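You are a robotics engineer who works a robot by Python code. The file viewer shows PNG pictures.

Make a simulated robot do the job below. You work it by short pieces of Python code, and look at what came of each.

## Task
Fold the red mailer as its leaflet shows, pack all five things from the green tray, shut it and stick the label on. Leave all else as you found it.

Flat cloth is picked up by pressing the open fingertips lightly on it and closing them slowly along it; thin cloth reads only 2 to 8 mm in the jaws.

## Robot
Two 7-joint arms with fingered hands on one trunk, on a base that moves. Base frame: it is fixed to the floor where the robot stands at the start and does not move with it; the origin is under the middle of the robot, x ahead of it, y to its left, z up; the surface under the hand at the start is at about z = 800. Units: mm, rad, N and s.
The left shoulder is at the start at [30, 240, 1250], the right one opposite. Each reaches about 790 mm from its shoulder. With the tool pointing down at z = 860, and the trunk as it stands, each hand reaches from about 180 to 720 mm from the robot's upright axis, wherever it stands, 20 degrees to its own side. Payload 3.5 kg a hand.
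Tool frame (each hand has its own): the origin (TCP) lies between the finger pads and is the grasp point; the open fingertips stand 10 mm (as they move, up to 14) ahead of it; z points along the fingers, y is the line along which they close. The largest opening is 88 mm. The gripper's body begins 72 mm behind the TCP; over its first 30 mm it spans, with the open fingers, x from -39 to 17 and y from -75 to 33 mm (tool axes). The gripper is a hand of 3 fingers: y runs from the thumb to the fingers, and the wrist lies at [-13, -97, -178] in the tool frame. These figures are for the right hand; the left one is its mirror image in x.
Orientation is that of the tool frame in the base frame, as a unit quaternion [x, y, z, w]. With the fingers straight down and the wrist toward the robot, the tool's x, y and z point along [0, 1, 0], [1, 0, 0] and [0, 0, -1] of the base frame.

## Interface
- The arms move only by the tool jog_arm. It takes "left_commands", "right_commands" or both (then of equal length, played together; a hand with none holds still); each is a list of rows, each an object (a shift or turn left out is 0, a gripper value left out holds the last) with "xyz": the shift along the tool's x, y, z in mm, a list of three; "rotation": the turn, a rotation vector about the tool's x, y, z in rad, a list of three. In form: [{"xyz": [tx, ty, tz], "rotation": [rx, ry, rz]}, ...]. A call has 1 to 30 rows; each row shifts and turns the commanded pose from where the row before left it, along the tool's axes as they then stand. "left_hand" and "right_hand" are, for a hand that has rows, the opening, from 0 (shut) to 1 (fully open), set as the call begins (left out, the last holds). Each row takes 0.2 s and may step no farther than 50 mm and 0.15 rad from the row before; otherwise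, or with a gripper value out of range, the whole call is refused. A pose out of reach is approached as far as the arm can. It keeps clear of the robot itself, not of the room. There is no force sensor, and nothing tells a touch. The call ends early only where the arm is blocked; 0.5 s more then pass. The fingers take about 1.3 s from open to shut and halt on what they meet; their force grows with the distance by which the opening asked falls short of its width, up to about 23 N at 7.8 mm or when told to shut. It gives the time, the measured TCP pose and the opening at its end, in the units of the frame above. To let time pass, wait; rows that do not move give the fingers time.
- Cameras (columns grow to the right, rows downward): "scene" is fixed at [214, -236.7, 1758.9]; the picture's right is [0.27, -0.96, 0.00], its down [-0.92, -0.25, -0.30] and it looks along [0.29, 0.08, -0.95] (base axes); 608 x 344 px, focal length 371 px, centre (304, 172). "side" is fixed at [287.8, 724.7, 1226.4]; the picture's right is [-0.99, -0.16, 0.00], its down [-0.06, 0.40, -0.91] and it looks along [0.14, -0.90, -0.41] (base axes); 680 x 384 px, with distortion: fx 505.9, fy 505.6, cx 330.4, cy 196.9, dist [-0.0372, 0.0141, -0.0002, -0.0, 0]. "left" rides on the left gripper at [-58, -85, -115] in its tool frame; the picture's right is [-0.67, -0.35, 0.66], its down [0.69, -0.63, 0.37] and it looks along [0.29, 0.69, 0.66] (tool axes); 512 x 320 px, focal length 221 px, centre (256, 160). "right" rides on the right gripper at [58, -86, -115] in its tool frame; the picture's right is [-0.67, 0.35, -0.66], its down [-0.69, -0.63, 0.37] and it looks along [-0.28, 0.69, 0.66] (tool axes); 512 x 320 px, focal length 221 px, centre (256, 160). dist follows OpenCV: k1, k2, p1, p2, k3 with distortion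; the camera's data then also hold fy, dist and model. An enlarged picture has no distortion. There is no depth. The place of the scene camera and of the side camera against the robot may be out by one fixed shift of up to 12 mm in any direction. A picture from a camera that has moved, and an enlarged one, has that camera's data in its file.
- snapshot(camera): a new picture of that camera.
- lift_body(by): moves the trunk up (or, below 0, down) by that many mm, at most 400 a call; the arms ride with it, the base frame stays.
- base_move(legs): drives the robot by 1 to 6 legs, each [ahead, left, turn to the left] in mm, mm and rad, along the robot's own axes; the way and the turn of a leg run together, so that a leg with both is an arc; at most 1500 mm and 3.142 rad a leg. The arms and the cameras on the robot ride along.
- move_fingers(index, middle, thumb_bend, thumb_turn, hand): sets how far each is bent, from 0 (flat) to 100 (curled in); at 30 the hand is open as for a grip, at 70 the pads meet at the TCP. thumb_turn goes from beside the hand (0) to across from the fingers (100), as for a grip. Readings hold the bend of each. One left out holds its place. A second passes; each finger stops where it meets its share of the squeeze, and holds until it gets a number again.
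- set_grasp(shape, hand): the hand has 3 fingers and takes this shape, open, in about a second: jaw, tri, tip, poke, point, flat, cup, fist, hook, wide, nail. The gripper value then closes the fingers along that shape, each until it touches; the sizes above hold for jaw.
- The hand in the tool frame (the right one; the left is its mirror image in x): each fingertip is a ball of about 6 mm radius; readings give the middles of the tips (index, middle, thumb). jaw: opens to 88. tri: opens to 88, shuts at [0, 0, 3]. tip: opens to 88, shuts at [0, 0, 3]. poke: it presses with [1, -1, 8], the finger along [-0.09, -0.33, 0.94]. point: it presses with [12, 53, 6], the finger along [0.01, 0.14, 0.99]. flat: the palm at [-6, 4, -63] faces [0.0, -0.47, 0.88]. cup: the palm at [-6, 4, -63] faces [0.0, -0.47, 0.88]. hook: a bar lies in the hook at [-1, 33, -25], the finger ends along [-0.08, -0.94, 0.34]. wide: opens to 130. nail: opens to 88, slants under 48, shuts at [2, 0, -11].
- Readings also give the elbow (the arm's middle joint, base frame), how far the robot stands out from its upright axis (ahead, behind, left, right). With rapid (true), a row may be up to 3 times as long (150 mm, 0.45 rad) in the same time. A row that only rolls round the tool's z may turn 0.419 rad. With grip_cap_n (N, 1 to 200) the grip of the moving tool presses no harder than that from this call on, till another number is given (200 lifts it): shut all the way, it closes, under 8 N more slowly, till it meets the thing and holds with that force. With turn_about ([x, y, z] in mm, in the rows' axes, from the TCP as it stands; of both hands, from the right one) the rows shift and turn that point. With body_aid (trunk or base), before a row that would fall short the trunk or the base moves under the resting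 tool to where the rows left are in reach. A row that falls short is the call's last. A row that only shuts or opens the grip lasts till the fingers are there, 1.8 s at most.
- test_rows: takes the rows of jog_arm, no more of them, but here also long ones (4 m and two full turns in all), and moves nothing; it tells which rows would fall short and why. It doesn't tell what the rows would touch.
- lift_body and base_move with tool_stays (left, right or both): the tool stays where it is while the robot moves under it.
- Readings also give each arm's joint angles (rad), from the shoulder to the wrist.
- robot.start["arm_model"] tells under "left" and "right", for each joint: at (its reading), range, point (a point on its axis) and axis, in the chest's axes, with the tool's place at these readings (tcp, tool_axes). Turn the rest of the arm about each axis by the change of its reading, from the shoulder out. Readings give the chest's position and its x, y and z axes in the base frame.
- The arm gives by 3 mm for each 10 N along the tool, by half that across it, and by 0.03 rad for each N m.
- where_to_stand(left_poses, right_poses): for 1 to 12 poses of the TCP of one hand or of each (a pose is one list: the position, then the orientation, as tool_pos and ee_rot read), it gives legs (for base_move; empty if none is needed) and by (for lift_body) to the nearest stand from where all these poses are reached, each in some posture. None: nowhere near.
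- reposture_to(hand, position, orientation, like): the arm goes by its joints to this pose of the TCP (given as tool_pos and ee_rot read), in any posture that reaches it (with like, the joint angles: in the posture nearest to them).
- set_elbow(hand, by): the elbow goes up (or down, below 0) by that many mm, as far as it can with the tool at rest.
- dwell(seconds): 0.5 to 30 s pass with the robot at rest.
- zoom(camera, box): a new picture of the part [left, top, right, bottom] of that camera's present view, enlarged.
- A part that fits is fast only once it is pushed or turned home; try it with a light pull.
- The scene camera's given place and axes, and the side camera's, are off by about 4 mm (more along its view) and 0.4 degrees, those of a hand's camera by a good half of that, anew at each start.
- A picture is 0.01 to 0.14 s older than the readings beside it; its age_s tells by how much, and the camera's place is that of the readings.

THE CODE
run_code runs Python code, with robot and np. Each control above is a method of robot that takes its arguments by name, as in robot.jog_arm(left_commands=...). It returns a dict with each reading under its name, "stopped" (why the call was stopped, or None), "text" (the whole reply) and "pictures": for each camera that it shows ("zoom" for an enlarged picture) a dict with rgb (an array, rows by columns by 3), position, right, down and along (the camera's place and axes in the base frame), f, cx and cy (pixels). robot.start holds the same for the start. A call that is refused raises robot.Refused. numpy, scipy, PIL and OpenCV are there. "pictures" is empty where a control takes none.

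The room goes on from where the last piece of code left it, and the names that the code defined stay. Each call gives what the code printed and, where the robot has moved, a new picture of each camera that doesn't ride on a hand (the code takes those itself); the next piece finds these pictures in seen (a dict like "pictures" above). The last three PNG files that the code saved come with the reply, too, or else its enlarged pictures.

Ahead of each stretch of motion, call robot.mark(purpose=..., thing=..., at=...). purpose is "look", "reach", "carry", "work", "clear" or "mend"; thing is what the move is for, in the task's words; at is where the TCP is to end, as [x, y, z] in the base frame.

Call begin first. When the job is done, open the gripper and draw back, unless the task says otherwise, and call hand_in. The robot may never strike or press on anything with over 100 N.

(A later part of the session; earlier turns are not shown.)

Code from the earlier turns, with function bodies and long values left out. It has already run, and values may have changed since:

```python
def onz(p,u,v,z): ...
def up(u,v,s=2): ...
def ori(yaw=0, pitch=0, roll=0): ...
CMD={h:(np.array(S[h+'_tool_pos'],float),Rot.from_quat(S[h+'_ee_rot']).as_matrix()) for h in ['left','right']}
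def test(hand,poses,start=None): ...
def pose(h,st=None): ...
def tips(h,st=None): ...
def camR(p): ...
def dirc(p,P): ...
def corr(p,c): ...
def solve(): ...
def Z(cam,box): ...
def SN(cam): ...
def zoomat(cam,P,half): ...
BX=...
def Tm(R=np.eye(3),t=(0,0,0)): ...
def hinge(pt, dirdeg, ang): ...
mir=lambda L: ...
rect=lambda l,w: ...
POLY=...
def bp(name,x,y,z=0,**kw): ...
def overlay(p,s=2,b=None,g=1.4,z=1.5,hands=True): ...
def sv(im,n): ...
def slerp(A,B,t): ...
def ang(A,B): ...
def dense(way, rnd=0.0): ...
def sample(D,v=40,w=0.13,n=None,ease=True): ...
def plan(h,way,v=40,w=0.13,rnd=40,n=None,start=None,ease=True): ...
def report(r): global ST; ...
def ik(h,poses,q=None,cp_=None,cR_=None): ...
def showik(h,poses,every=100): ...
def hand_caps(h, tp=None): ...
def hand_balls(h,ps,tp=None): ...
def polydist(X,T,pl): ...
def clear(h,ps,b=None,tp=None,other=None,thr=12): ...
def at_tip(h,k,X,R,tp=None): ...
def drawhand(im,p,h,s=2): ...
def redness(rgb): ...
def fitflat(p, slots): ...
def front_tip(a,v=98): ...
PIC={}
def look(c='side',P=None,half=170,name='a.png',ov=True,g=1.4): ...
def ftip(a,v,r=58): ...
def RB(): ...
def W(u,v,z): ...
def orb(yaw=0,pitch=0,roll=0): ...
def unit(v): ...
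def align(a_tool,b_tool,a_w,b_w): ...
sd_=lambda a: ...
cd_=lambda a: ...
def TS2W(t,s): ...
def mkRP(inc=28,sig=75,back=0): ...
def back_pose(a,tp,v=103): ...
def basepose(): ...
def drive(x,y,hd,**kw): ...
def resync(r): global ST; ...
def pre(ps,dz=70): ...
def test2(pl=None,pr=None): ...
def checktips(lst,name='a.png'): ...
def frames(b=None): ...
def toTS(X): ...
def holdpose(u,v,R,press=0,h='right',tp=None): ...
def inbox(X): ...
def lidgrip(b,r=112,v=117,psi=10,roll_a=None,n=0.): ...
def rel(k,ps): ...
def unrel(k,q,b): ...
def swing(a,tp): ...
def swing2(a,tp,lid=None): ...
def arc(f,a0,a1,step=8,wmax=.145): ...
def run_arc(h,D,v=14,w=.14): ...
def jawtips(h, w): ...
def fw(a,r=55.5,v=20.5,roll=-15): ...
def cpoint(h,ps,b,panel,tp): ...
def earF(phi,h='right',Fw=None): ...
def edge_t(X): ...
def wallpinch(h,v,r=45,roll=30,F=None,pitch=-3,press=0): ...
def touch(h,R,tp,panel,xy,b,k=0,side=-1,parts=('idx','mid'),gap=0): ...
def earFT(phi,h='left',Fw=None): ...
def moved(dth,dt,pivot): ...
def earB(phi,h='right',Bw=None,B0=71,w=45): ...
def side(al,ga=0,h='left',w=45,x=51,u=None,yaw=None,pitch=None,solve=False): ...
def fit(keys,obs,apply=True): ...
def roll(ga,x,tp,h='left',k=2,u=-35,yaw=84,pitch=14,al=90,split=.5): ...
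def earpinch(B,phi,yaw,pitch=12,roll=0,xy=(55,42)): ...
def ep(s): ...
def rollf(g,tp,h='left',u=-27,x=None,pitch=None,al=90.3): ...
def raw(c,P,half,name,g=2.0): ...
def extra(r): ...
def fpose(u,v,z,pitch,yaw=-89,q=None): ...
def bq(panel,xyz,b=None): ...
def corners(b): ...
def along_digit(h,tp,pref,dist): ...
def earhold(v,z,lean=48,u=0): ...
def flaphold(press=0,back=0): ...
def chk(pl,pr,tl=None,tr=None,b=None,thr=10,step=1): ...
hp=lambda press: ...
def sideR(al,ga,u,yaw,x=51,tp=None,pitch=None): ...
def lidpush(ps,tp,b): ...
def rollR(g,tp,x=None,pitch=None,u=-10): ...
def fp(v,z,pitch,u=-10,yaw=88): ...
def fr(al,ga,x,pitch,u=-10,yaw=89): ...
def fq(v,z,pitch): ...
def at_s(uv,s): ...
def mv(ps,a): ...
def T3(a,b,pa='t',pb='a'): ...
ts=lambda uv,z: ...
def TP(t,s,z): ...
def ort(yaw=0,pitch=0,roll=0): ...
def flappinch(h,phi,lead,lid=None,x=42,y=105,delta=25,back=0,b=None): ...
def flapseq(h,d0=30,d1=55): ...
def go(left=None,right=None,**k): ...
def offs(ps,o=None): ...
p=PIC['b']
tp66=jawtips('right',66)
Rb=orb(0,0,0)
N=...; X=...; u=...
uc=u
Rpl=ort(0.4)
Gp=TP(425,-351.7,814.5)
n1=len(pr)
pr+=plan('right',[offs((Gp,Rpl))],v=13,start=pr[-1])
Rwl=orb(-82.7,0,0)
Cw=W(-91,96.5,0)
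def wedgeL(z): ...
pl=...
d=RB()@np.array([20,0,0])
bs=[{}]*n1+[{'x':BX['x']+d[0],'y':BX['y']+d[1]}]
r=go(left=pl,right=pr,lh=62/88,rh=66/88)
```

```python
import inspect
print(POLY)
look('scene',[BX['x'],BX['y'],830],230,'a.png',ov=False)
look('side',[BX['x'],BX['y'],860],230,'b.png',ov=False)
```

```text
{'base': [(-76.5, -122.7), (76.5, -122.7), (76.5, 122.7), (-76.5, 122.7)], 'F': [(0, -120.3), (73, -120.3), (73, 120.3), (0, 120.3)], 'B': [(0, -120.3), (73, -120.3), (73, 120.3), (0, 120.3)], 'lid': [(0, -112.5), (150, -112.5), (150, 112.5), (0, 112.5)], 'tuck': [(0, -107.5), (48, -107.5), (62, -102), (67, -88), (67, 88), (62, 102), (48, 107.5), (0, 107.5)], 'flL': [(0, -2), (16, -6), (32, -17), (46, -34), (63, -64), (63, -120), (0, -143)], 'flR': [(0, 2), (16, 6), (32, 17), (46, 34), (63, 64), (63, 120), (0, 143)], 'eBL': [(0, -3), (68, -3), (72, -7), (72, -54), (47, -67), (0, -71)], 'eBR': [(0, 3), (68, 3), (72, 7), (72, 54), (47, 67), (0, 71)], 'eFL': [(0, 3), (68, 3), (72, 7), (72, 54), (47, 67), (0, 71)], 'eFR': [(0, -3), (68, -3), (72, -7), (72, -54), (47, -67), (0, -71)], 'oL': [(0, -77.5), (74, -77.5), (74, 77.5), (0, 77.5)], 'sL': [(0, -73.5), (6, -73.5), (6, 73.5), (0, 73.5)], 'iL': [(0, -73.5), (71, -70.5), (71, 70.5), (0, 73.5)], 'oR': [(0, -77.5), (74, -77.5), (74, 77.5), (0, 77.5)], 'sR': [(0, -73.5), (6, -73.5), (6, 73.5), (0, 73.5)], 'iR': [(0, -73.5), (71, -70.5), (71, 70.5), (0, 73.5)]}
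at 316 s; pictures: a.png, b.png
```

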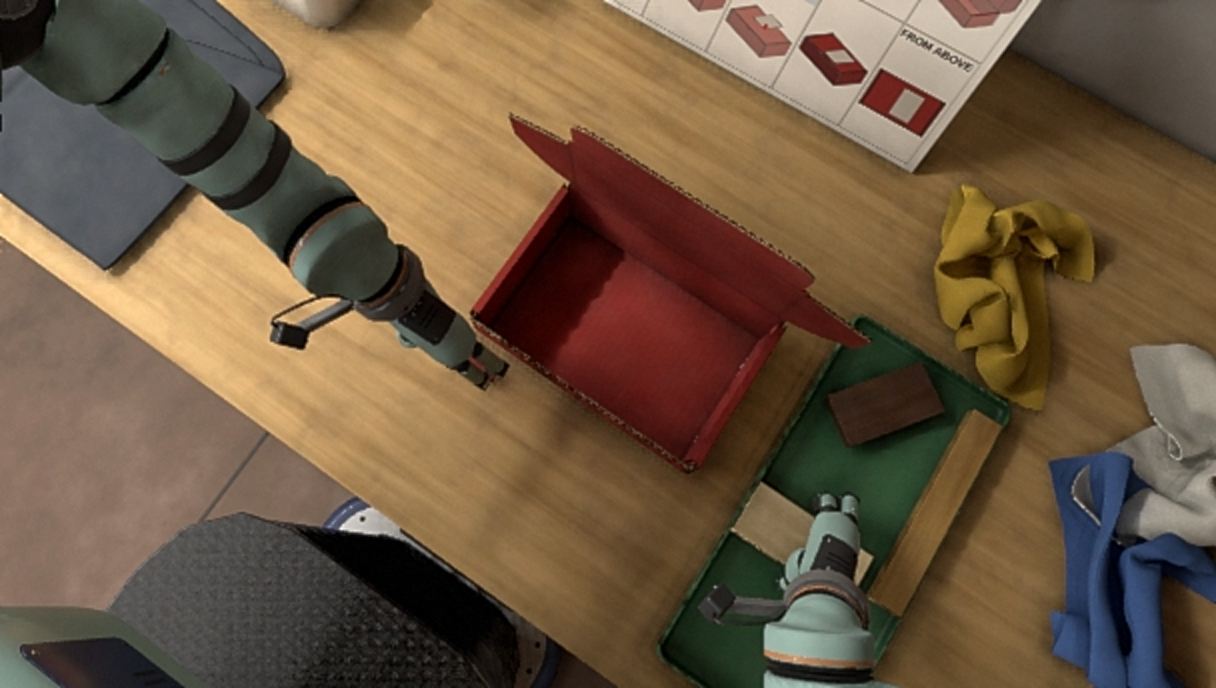

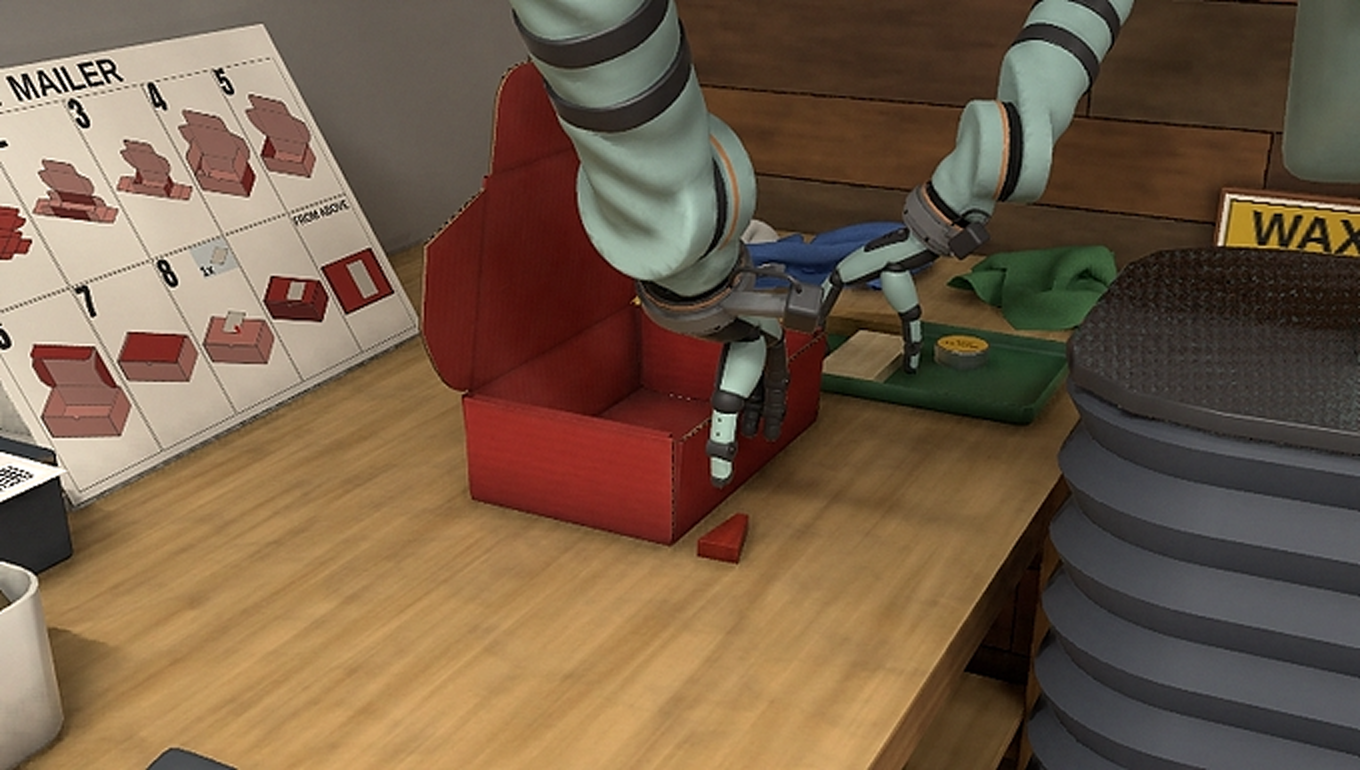

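```python
obs=[('a','oL',(74,77.5,-1.5),(472,312)),('a','oL',(74,-77.5,-1.5),(565,185)),('a','oR',(74,77.5,-1.5),(788,324)),('a','oR',(74,-77.5,-1.5),(698,470)),
('b','oL',(74,77.5,-1.5),(670,437)),('b','oL',(74,-77.5,-1.5),(462,395)),('b','base',(-77.5,124.2,-1.5),(671,544)),('b','base',(77.5,124.2,-1.5),(471,498))]
fit(['x','y','th'],obs)
fit(['lid'],[('a','tuck',(0,107.5),(573,141)),('a','flR',(63,120),(870,342)),('a','flL',(63,-120),(511,115)),('b','flL',(63,-120),(424,246)),('b','lid',(150,112.5),(484,178))])
look('scene',[BX['x'],BX['y'],830],170,'a.png')
look('side',[BX['x'],BX['y'],860],200,'b.png')
raw('left',Cw+[0,0,806],50,'c.png')
print(Cw, inbox(Cw+[0,0,800]))
```

```text
{'x': 442.5, 'y': -259.8, 'th': -0.3383} res mm [0.7 1.7 3.5 1.8 1.5 2.8 2.2 1.5]
{'lid': 10.3} res mm [3.6 1.2 1.6 0.1 0.9]
[ 372.9 -126.5  800. ] [-110.   102.6  800. ]
at 316 s; pictures: a.png, b.png, c.png
```

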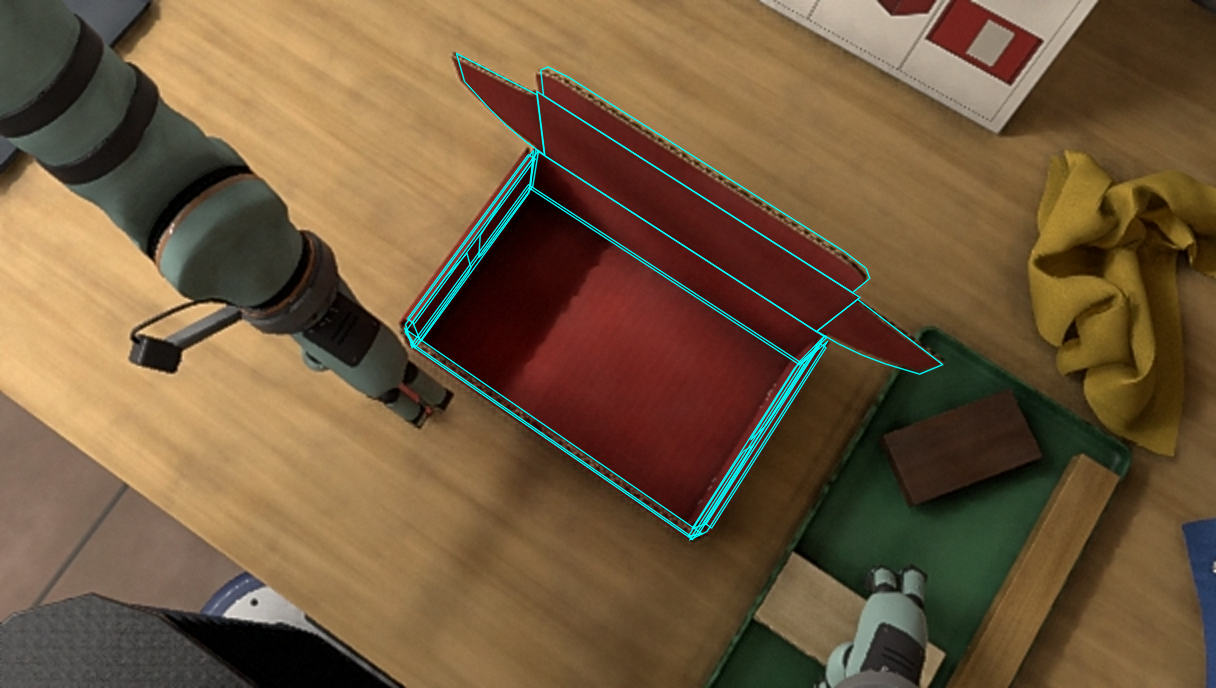

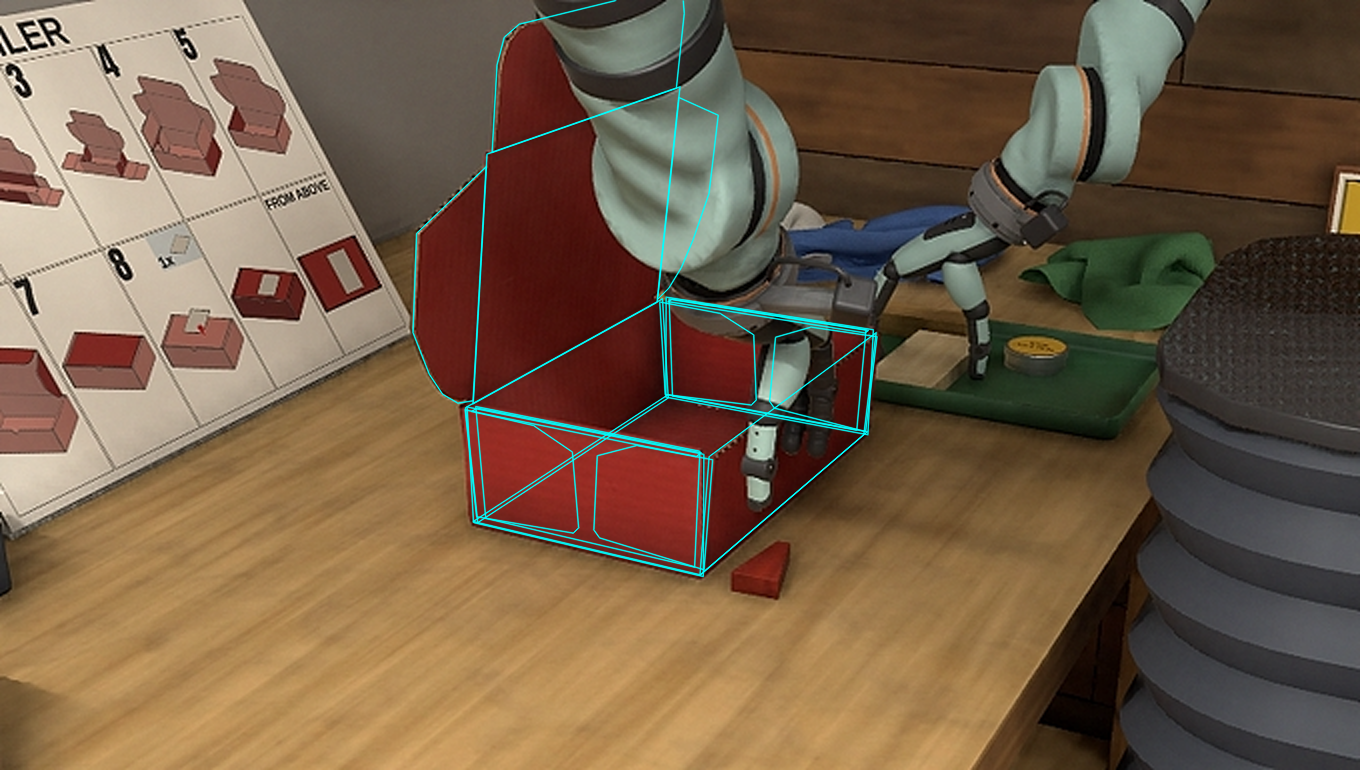

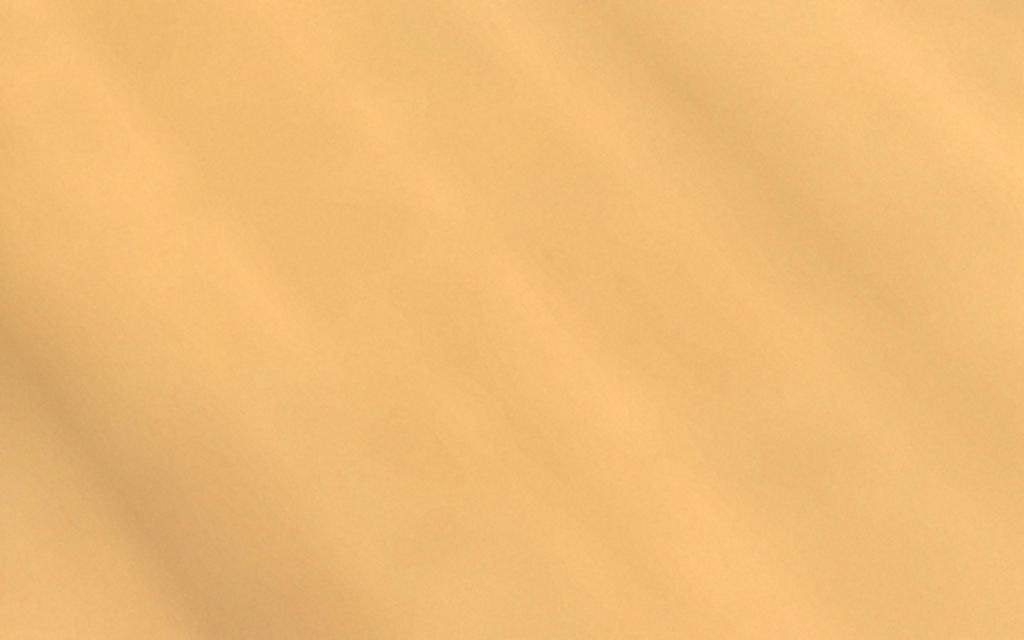

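```python
raw('left',Cw+[0,0,6],60,'c.png',g=1.3)
raw('side',Cw+[0,0,6],60,'b.png',g=1.5)
raw('right',Gp if np.ndim(Gp)==1 else Gp[0],90,'a.png',g=1.3)
print(Cw, inbox(Cw), Rwl, pose('left'), CMD['left'], Gp, CMD['right'],pose('right'))
print(tips('left'),tips('right'))
```

```text
[ 372.9 -126.5  800. ] [-110.   102.6    0. ] [[ 1.  -0.2  0. ]
 [-0.2 -1.   0. ]
 [ 0.   0.  -1. ]] (array([ 364.6, -109.6,  875.3]), array([[ 1. , -0.2, -0. ],
       [-0.2, -1. , -0. ],
       [ 0. ,  0. , -1. ]])) (array([ 364.1, -110.5,  875. ]), array([[ 1. , -0.2, -0. ],
       [-0.2, -1. , -0. ],
       [-0. ,  0. , -1. ]])) [ 293.9 -466.8  814.5] (array([ 296.5, -465.8,  812.5]), array([[ 0.3,  1. ,  0. ],
       [ 1. , -0.3,  0. ],
       [ 0. ,  0. , -1. ]])) (array([ 294.5, -467.7,  814.3]), array([[ 0.3,  1. ,  0. ],
       [ 1. , -0.3, -0. ],
       [ 0. ,  0. , -1. ]]))
[[ 349.9 -144.4  873.1]
 [ 364.4 -147.6  872.1]
 [ 373.9  -72.5  871.8]] [[ 333.1 -474.2  811. ]
 [ 329.1 -489.1  810.2]
 [ 256.  -455.8  810.6]]
at 316 s; pictures: c.png, b.png, a.png
```

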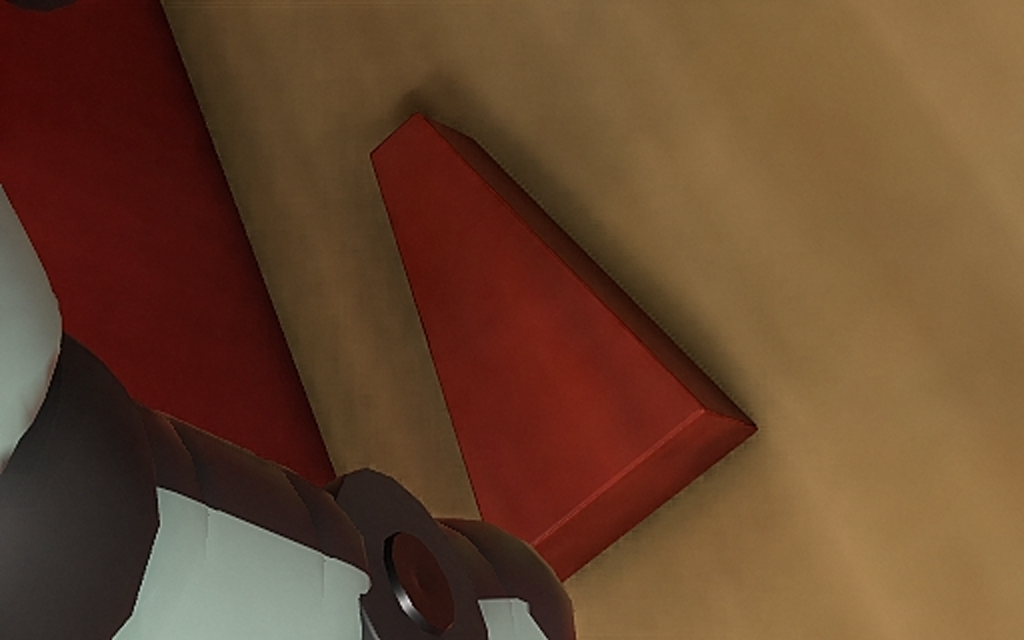

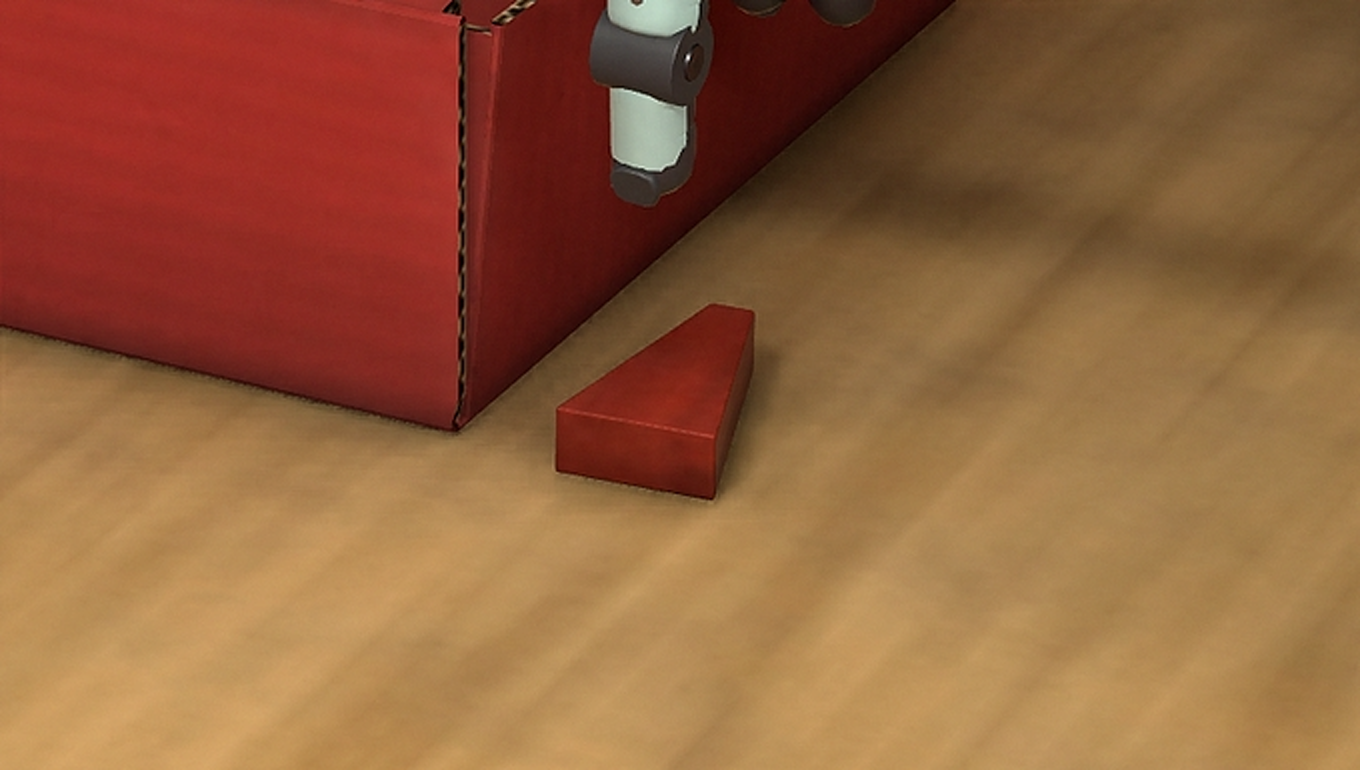

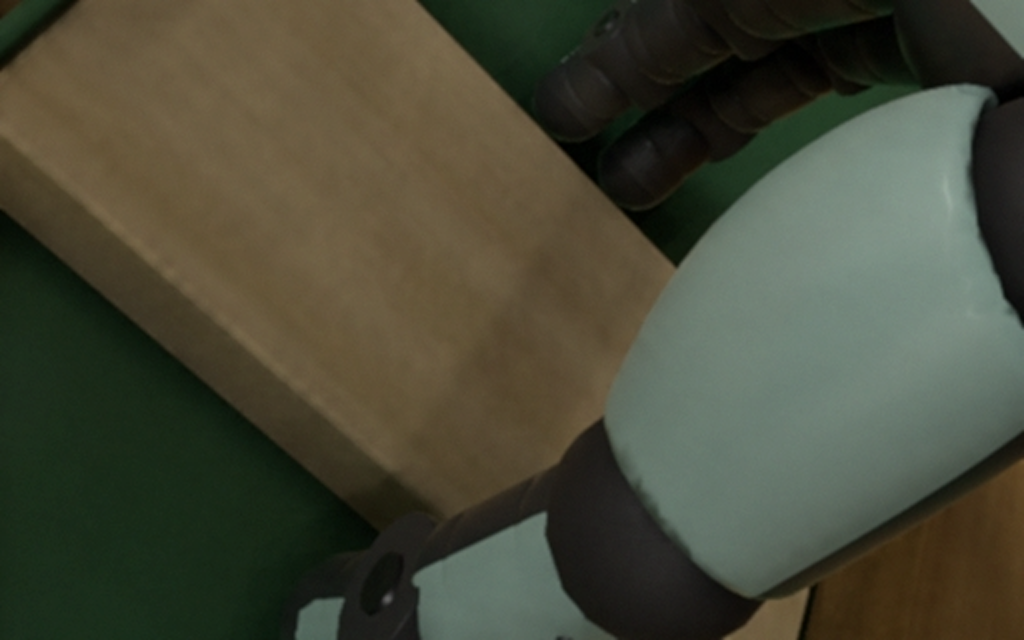

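```python
np.set_printoptions(precision=2,suppress=True)
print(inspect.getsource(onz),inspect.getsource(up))
c=PIC['c'];b=PIC['b']
for nm,p,uv,z in [('n1',c,(371,154),811.5),('n2',c,(418,112),811.5),('w2',c,(705,408),811.5),('w2b',c,(757,429),800),('wmid',c,(535,545),811.5),('side1',c,(481,517),811.5),
  ('n1',b,(711,304),811.5),('n2',b,(753,311),811.5),('w1',b,(556,408),811.5),('w2',b,(714,436),811.5),('w2b',b,(714,499),800),('w1b',b,(556,472),800)]:
    X=onz(p,*up(*uv),z);print(nm,X,inbox(X))
```

```text
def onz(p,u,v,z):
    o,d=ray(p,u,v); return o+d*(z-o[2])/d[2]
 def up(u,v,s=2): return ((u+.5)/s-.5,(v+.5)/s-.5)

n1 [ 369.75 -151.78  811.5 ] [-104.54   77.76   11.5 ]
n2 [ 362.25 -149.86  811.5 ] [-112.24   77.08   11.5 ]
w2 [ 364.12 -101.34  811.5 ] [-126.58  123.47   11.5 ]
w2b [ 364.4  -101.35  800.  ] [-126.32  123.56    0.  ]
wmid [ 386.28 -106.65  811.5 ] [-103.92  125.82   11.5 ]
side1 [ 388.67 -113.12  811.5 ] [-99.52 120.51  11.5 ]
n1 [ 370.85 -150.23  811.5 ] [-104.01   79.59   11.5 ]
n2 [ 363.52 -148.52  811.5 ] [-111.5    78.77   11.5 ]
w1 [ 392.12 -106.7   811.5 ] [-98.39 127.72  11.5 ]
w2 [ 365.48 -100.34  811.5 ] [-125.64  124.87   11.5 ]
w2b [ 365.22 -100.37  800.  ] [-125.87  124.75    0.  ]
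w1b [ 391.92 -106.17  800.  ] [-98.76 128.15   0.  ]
at 316 s; pictures: none, as the robot has not moved
```

```python
Cw=np.array([371.9,-127.5,800.]);Rwl=ori(-103.9)
print(Rwl[:,1],np.degrees(np.arctan2(*CMD['left'][1][1::-1,1])))
gl=wedgeL(812.3-800);gl=(gl[0]+[-.3,-.6,0],gl[1])
pl=plan('left',[(gl[0]+[0,0,25],gl[1]),gl],v=22,rnd=10)
chk(pl,None,tl=jawtips('left',62),thr=8)
robot.mark(purpose='mend',thing='wedge',at=gl[0].tolist())
r=go(left=pl)
raw('left',Cw+[0,0,6],70,'c.png',g=1.5)
raw('side',Cw+[0,0,6],60,'b.png',g=1.5)
print(tips('left'))
```

```text
[-0.24 -0.97  0.  ] -103.8549721284743
2 L F:mid1 4.3 | R 
3 L F:mid1 2.9 | R 
4 L F:mid1 2.5; table:mid3 1.8 | R 
left pos [ 370.6 -128.   811.6] err [ 0.94 -0.38 -0.7 ] rot [-0.004, -0.003, -0.002] w 62.1 bend [42.0, 42.0, 42.0, 99.0] elbow [423.2, 133.8, 1226.3]
right pos [ 294.2 -468.1  814.1] err [-2.29 -2.25  1.6 ] rot [0.001, -0.002, -0.0] w 65.9 bend [40.0, 40.0, 40.0, 99.0] elbow [67.8, -594.7, 1204.7]
t 317.2 chest [-7.5, -66.2, 1234.3]
[[ 355.94 -162.79  809.1 ]
 [ 370.4  -166.    808.17]
 [ 379.89  -90.86  808.37]]
at 317 s; pictures: scene, side, c.png, b.png
```

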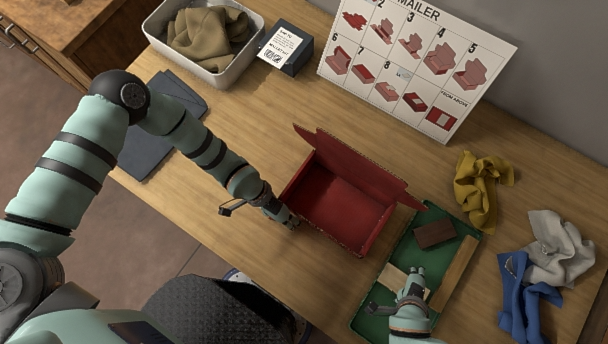

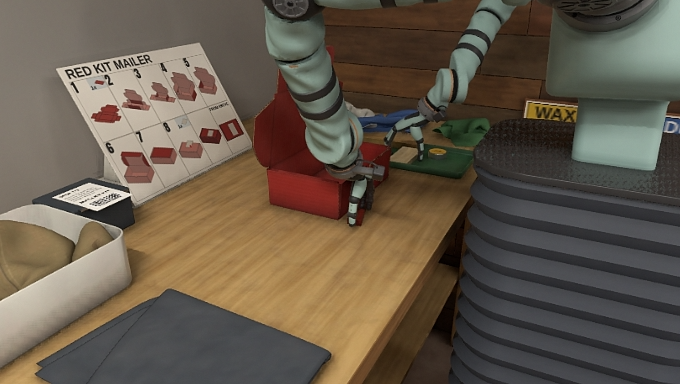

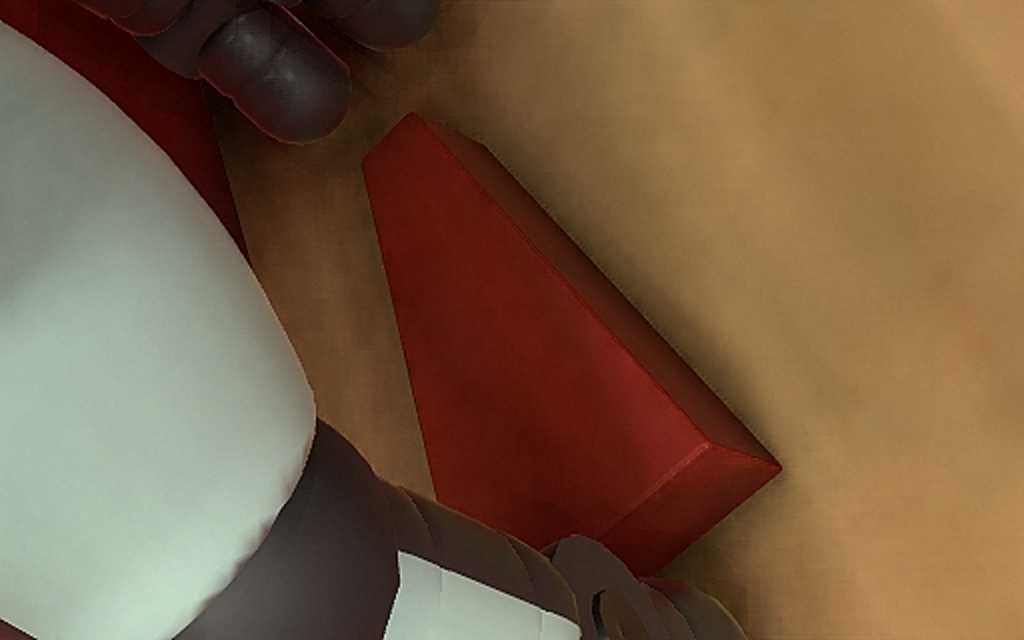

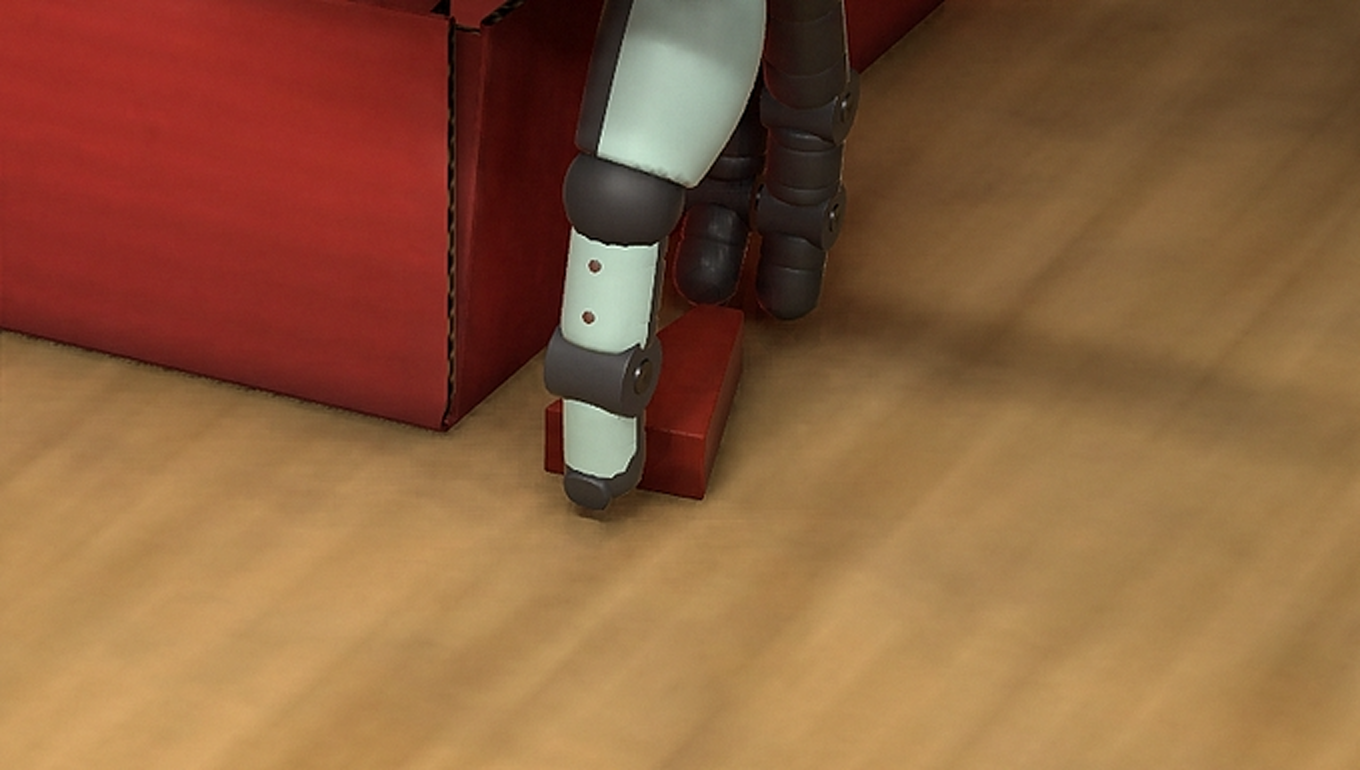

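```python
robot.mark(purpose='reach',thing='plank and wedge',at=pose('right')[0].tolist())
r=go(left=[CMD['left']],right=[CMD['right']],lh=0,rh=0,grip_cap_n=7)
print(r['text'][:600])
raw('left',Cw+[0,0,6],70,'c.png',g=1.5)
raw('side',Cw+[0,0,6],60,'b.png',g=1.5)
raw('right',Gp,100,'a.png',g=1.5)
print(tips('left'),tips('right'))
```

```text
left pos [ 370.7 -127.7  811.7] err [ 1.04 -0.08 -0.6 ] rot [-0.004, -0.003, -0.002] w 42.5 bend [51.0, 53.0, 50.0, 100.0] elbow [419.4, 133.3, 1226.6]
right pos [ 294.2 -467.7  814. ] err [-2.29 -1.85  1.5 ] rot [0.003, -0.0, -0.0] w 49.3 bend [49.0, 50.0, 46.0, 100.0] elbow [67.8, -594.7, 1204.7]
t 318.5 chest [-7.4, -66.1, 1234.3]
time_s: 318.5
left_tool_pos: [370.7, -127.7, 811.7]
left_ee_rot: [0.992, -0.122, 0.002, 0.002]
left_width: 42.5
left_shape: jaw
left_bend: [51.0, 53.0, 50.0, 100.0]
left_fingertips: [[-5.8, 27.1, 2.9], [9.1, 25.7, 2.5], [0.9, -29.1, 2.2]]
left_joint angles: [1.513, 0.646, -2.203, 1.749, -0.508, -0.031, 1.864]
left_elbow: [419.4, 133.3, 1226.6]
right_tool_pos: [294.2, -467.7, 814.0]
right_ee_rot: [0.808, 0.589, 0.001, -0.001]
right_width: 49.3
right_shape: jaw
right_bend: [49.0, 50.0, 46.0, 100.0]
right_fingertips: [[4.0, 28.9, 2.8], [-8.8, 29.1, 3.4], [-0.2, -33.1, 3.0]]
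right_joint angles: [1
[[ 358.52 -152.6   808.87]
 [ 373.31 -154.85  809.33]
 [ 378.63  -99.7   809.4 ]] [[ 322.94 -472.73  811.2 ]
 [ 319.21 -484.97  810.56]
 [ 262.63 -457.75  811.01]]
at 318 s; pictures: scene, side, c.png, b.png, a.png
```

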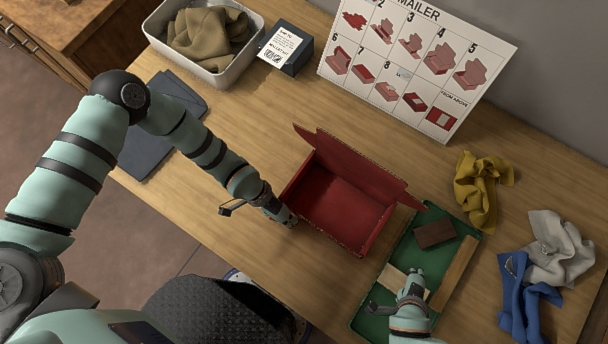

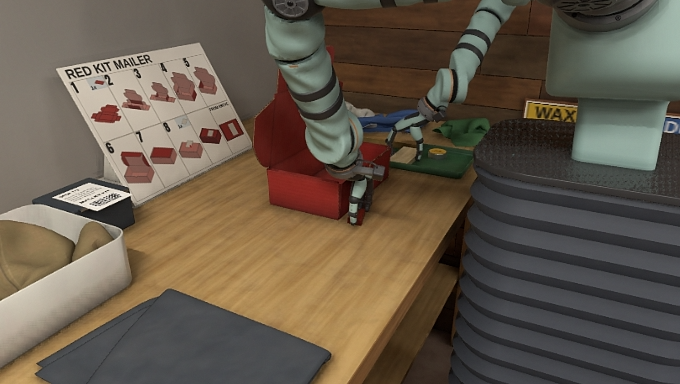

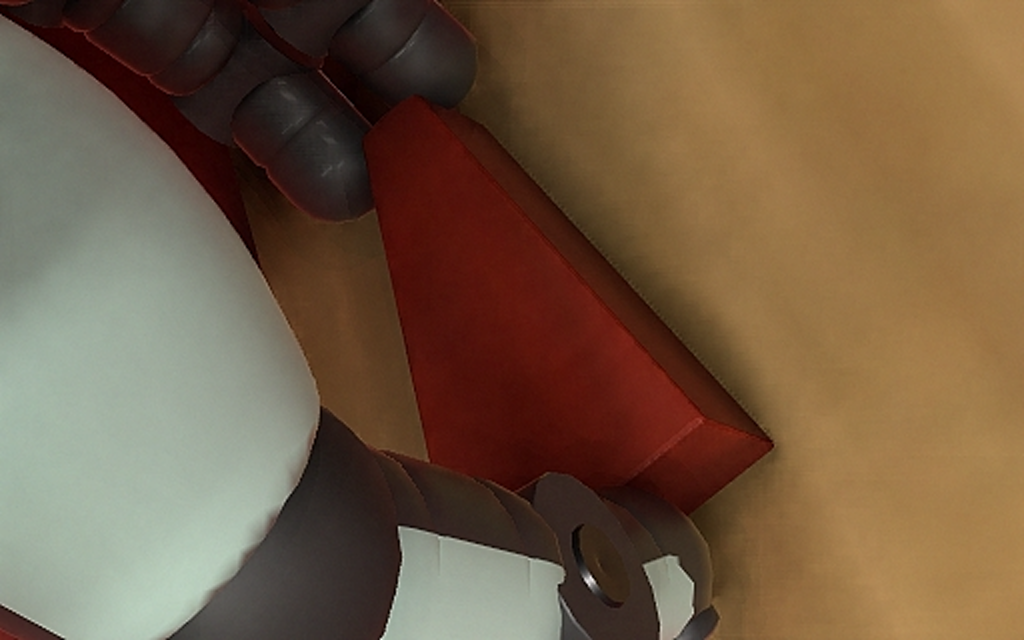

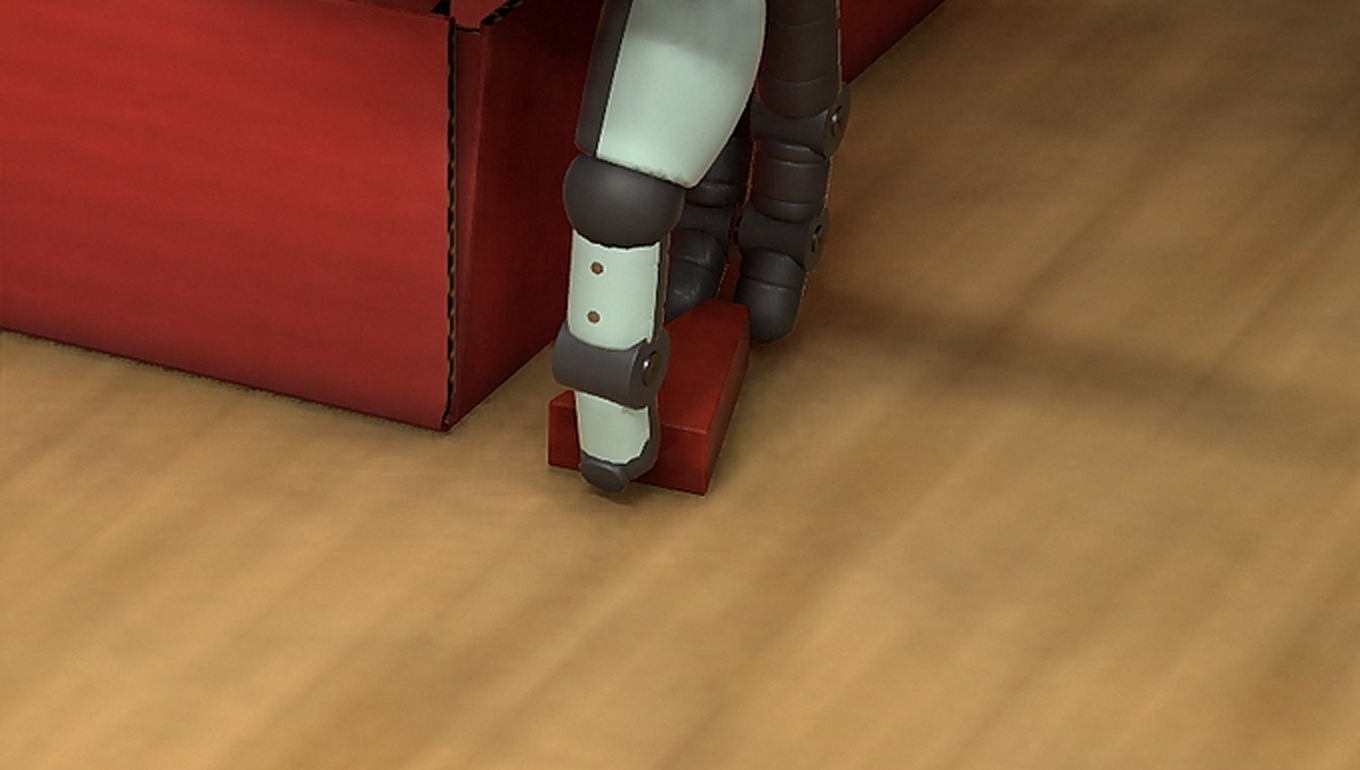

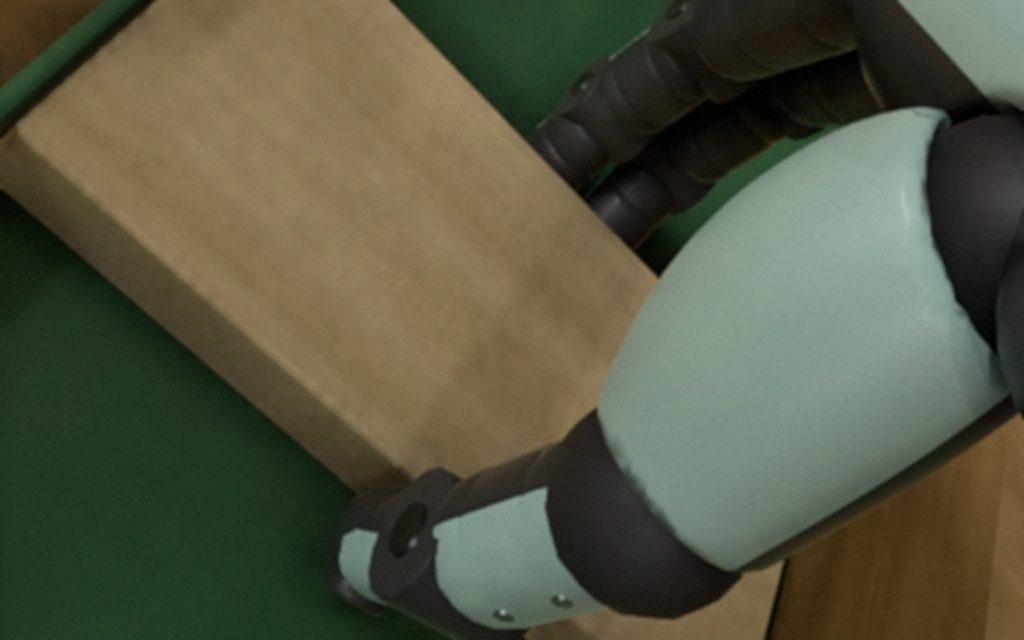

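```python
PR,RR=pose('right');PL,RL=pose('left')
cpl=np.r_[TS2W(425,-351.7)[:2],810];loc=RR.T@(cpl-PR);loc[1]=-2;print('plank in tool',loc)
Rp=orb(0);Pp=W(28,-44,10.6)-Rp@loc;print(Pp,inbox(Pp))
dR=CMD['right'][0]-PR
hi=lambda ps,z:(np.r_[ps[0][:2],z],ps[1])
gp=(Pp+dR,Rp)
Rw=orb(-8);gw=(W(18,84,15.6)-Rw@np.array([2,0,0.]),Rw)
pr=plan('right',[hi(CMD['right'],910),hi(gp,912),(gp[0]+[0,0,20],Rp),gp],v=34,rnd=22)
pl=plan('left',[hi(CMD['left'],908),hi(gw,910),(gw[0]+[0,0,20],Rw),gw],v=34,w=.13,rnd=20)
n=max(len(pl),len(pr));print(len(pl),len(pr))
pr=plan('right',[hi(CMD['right'],910),hi(gp,912),(gp[0]+[0,0,20],Rp),gp],v=34,rnd=22,n=n)
pl=plan('left',[hi(CMD['left'],908),hi(gw,910),(gw[0]+[0,0,20],Rw),gw],v=34,w=.13,rnd=20,n=n)
chk(pl,pr,jawtips('left',44),jawtips('right',50),thr=14)
print('open');chk(pl[-1:],pr[-1:],jawtips('left',58),jawtips('right',62),thr=14)
print(test2(pl,pr))
for a,b in zip(pl,pr):print(inbox(a[0]),inbox(b[0]))
```

```text
plank in tool [ 0.71 -2.    4.  ]
[ 456.01 -311.96  814.6 ] [ 30.   -44.71  14.6 ]
17 13
0 L F:mid1 3.9 | R 
1 L F:mid2 7.7 | R 
10 L  | R lid:mid1 7.8
11 L  | R lid:mid1 -3.5
12 L lid:mid1 12.5; OTHER:cam 8.9 | R lid:mid1 -9.1
13 L lid:mid1 4.5; OTHER:cam -7.7 | R B:mid2 3.3; lid:mid1 -8.1
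14 L lid:mid1 8.3; OTHER:cam -9.9 | R B:mid2 -2.6; lid:mid1 -5.0
15 L base:mid3 13.7; B:mid1 9.5; OTHER:cam -10.3 | R base:mid3 8.9; B:mid1 -5.5; lid:mid1 4.2; table:mid3 11.9
16 L base:mid3 0.9; B:mid1 8.7; sL:palm 13.7; iL:palm 13.0; table:mid3 3.9; OTHER:cam -10.0 | R base:mid3 -1.2; B:mid1 -6.1; lid:mid1 8.7; table:mid3 1.8
open
0 L base:mid3 1.9; B:mid1 4.6; sL:palm 13.7; iL:palm 13.0; table:mid3 4.9; OTHER:cam -10.0 | R base:mid3 -0.4; B:mid1 -8.9; lid:mid1 7.4; table:mid3 2.6
every row is in reach
[-112.64  100.52   31.45] [ -69.4  -242.82   27.66]
[-112.64  100.52   63.37] [ -69.4  -242.82   52.93]
[-111.84  100.41   95.22] [ -69.4  -242.82   78.21]
[-100.13   98.75  107.34] [ -67.61 -239.26  102.68]
[-88.21  97.06 108.37] [ -57.27 -218.71  110.24]
[-76.3   95.36 108.56] [ -45.91 -196.14  110.47]
[-64.39  93.67 108.74] [ -34.55 -173.56  110.69]
[-52.48  91.98 108.92] [ -23.2  -150.99  110.92]
[-40.56  90.29 109.11] [ -11.84 -128.42  111.14]
[-28.65  88.6  109.29] [  -0.48 -105.84  111.37]
[-16.74  86.91 109.47] [ 10.88 -83.27 111.59]
[ -4.83  85.22 109.65] [ 22.24 -60.7  111.75]
[  7.09  83.53 108.35] [ 31.   -43.28  98.91]
[17.61 82.04 92.2 ] [ 31.55 -42.2   73.75]
[17.72 82.02 60.28] [ 31.55 -42.2   48.48]
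[17.72 82.02 28.37] [ 31.55 -42.2   23.21]
[17.72 82.02 15.6 ] [ 31.55 -42.2   13.1 ]
at 318 s; pictures: scene, side
```

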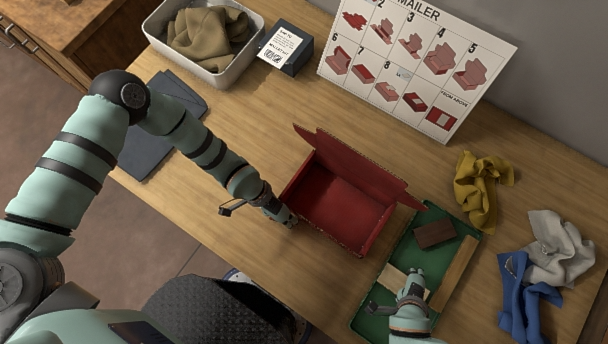

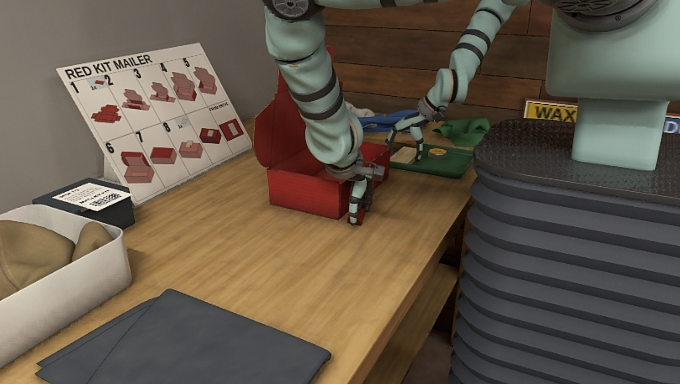

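```python
Pp=W(19.5,-45,10.8)-Rp@loc
gp=(Pp+dR,Rp)
ub=RB()[:,0];vb=RB()[:,1]
pr=plan('right',[hi(CMD['right'],910),hi((gp[0]-12*ub,Rp),912),(gp[0]+[0,0,20],Rp),gp],v=34,rnd=22)
pr=pr[:-1]+plan('right',[gp],v=7,start=pr[-2],ease=False)
act=[(P-dR,R) for P,R in pr]
chk(None,act,jawtips('left',44),jawtips('right',50),thr=14)
print('open');chk(None,act[-1:],jawtips('left',58),jawtips('right',60),thr=14)
for b in act:print(inbox(b[0]))
for u in(-31,-34,-37):
    print(u,clear('right',(W(u,0,16),orb(0)),None,jawtips('right',36),thr=14))
```

```text
9 L  | R lid:mid1 8.4
10 L  | R B:mid2 13.1; lid:mid1 7.4
11 L  | R base:mid3 13.7; B:mid1 4.9; lid:mid1 11.0
12 L  | R base:mid3 7.1; B:mid1 4.5; lid:mid1 13.9; table:mid3 10.1
13 L  | R base:mid3 0.5; B:mid1 4.1; table:mid3 3.5
open
0 L  | R base:mid3 1.2; B:mid1 1.7; table:mid3 4.2
[ -70.95 -245.32   33.81]
[ -70.95 -245.32   66.82]
[ -70.34 -243.82   99.65]
[ -59.89 -217.88  111.77]
[ -47.55 -187.26  112.08]
[ -35.21 -156.64  112.39]
[ -22.87 -126.02  112.7 ]
[-10.53 -95.4  113.  ]
[  1.82 -64.79 113.23]
[ 12.53 -45.79  93.41]
[ 17.54 -45.71  60.78]
[ 21.42 -45.71  28.01]
[ 21.46 -45.71  21.4 ]
[ 21.5  -45.71  14.8 ]
-31 base:mid3 1.7; F:th1 4.4; table:mid3 4.7
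-34 base:mid3 1.7; F:th1 1.4; table:mid3 4.7
-37 base:mid3 1.7; F:th1 -1.6; table:mid3 4.7
at 318 s; pictures: none, as the robot has not moved
```

```python
robot.mark(purpose='carry',thing='plank',at=Pp.tolist())
r=go(right=pr)
print(inbox(pose('right')[0]))
look('scene',[BX['x'],BX['y'],830],170,'a.png',ov=False)
raw('right',pose('right')[0],170,'b.png',g=1.8)
```

```text
left pos [ 371.1 -127.5  812.5] err [1.44 0.12 0.2 ] rot [-0.004, -0.003, -0.002] w 40.6 bend [51.0, 55.0, 52.0, 100.0] elbow [419.4, 133.3, 1226.6]
right pos [ 448.7 -309.7  812.3] err [-1.25 -1.47 -1.  ] rot [0.004, 0.008, 0.0] w 46.5 bend [50.0, 49.0, 48.0, 100.0] elbow [213.7, -471.6, 1168.0]
t 321.6 chest [-6.8, -65.4, 1236.0]
[ 22.35 -45.    12.3 ]
at 322 s; pictures: scene, side, a.png, b.png
```

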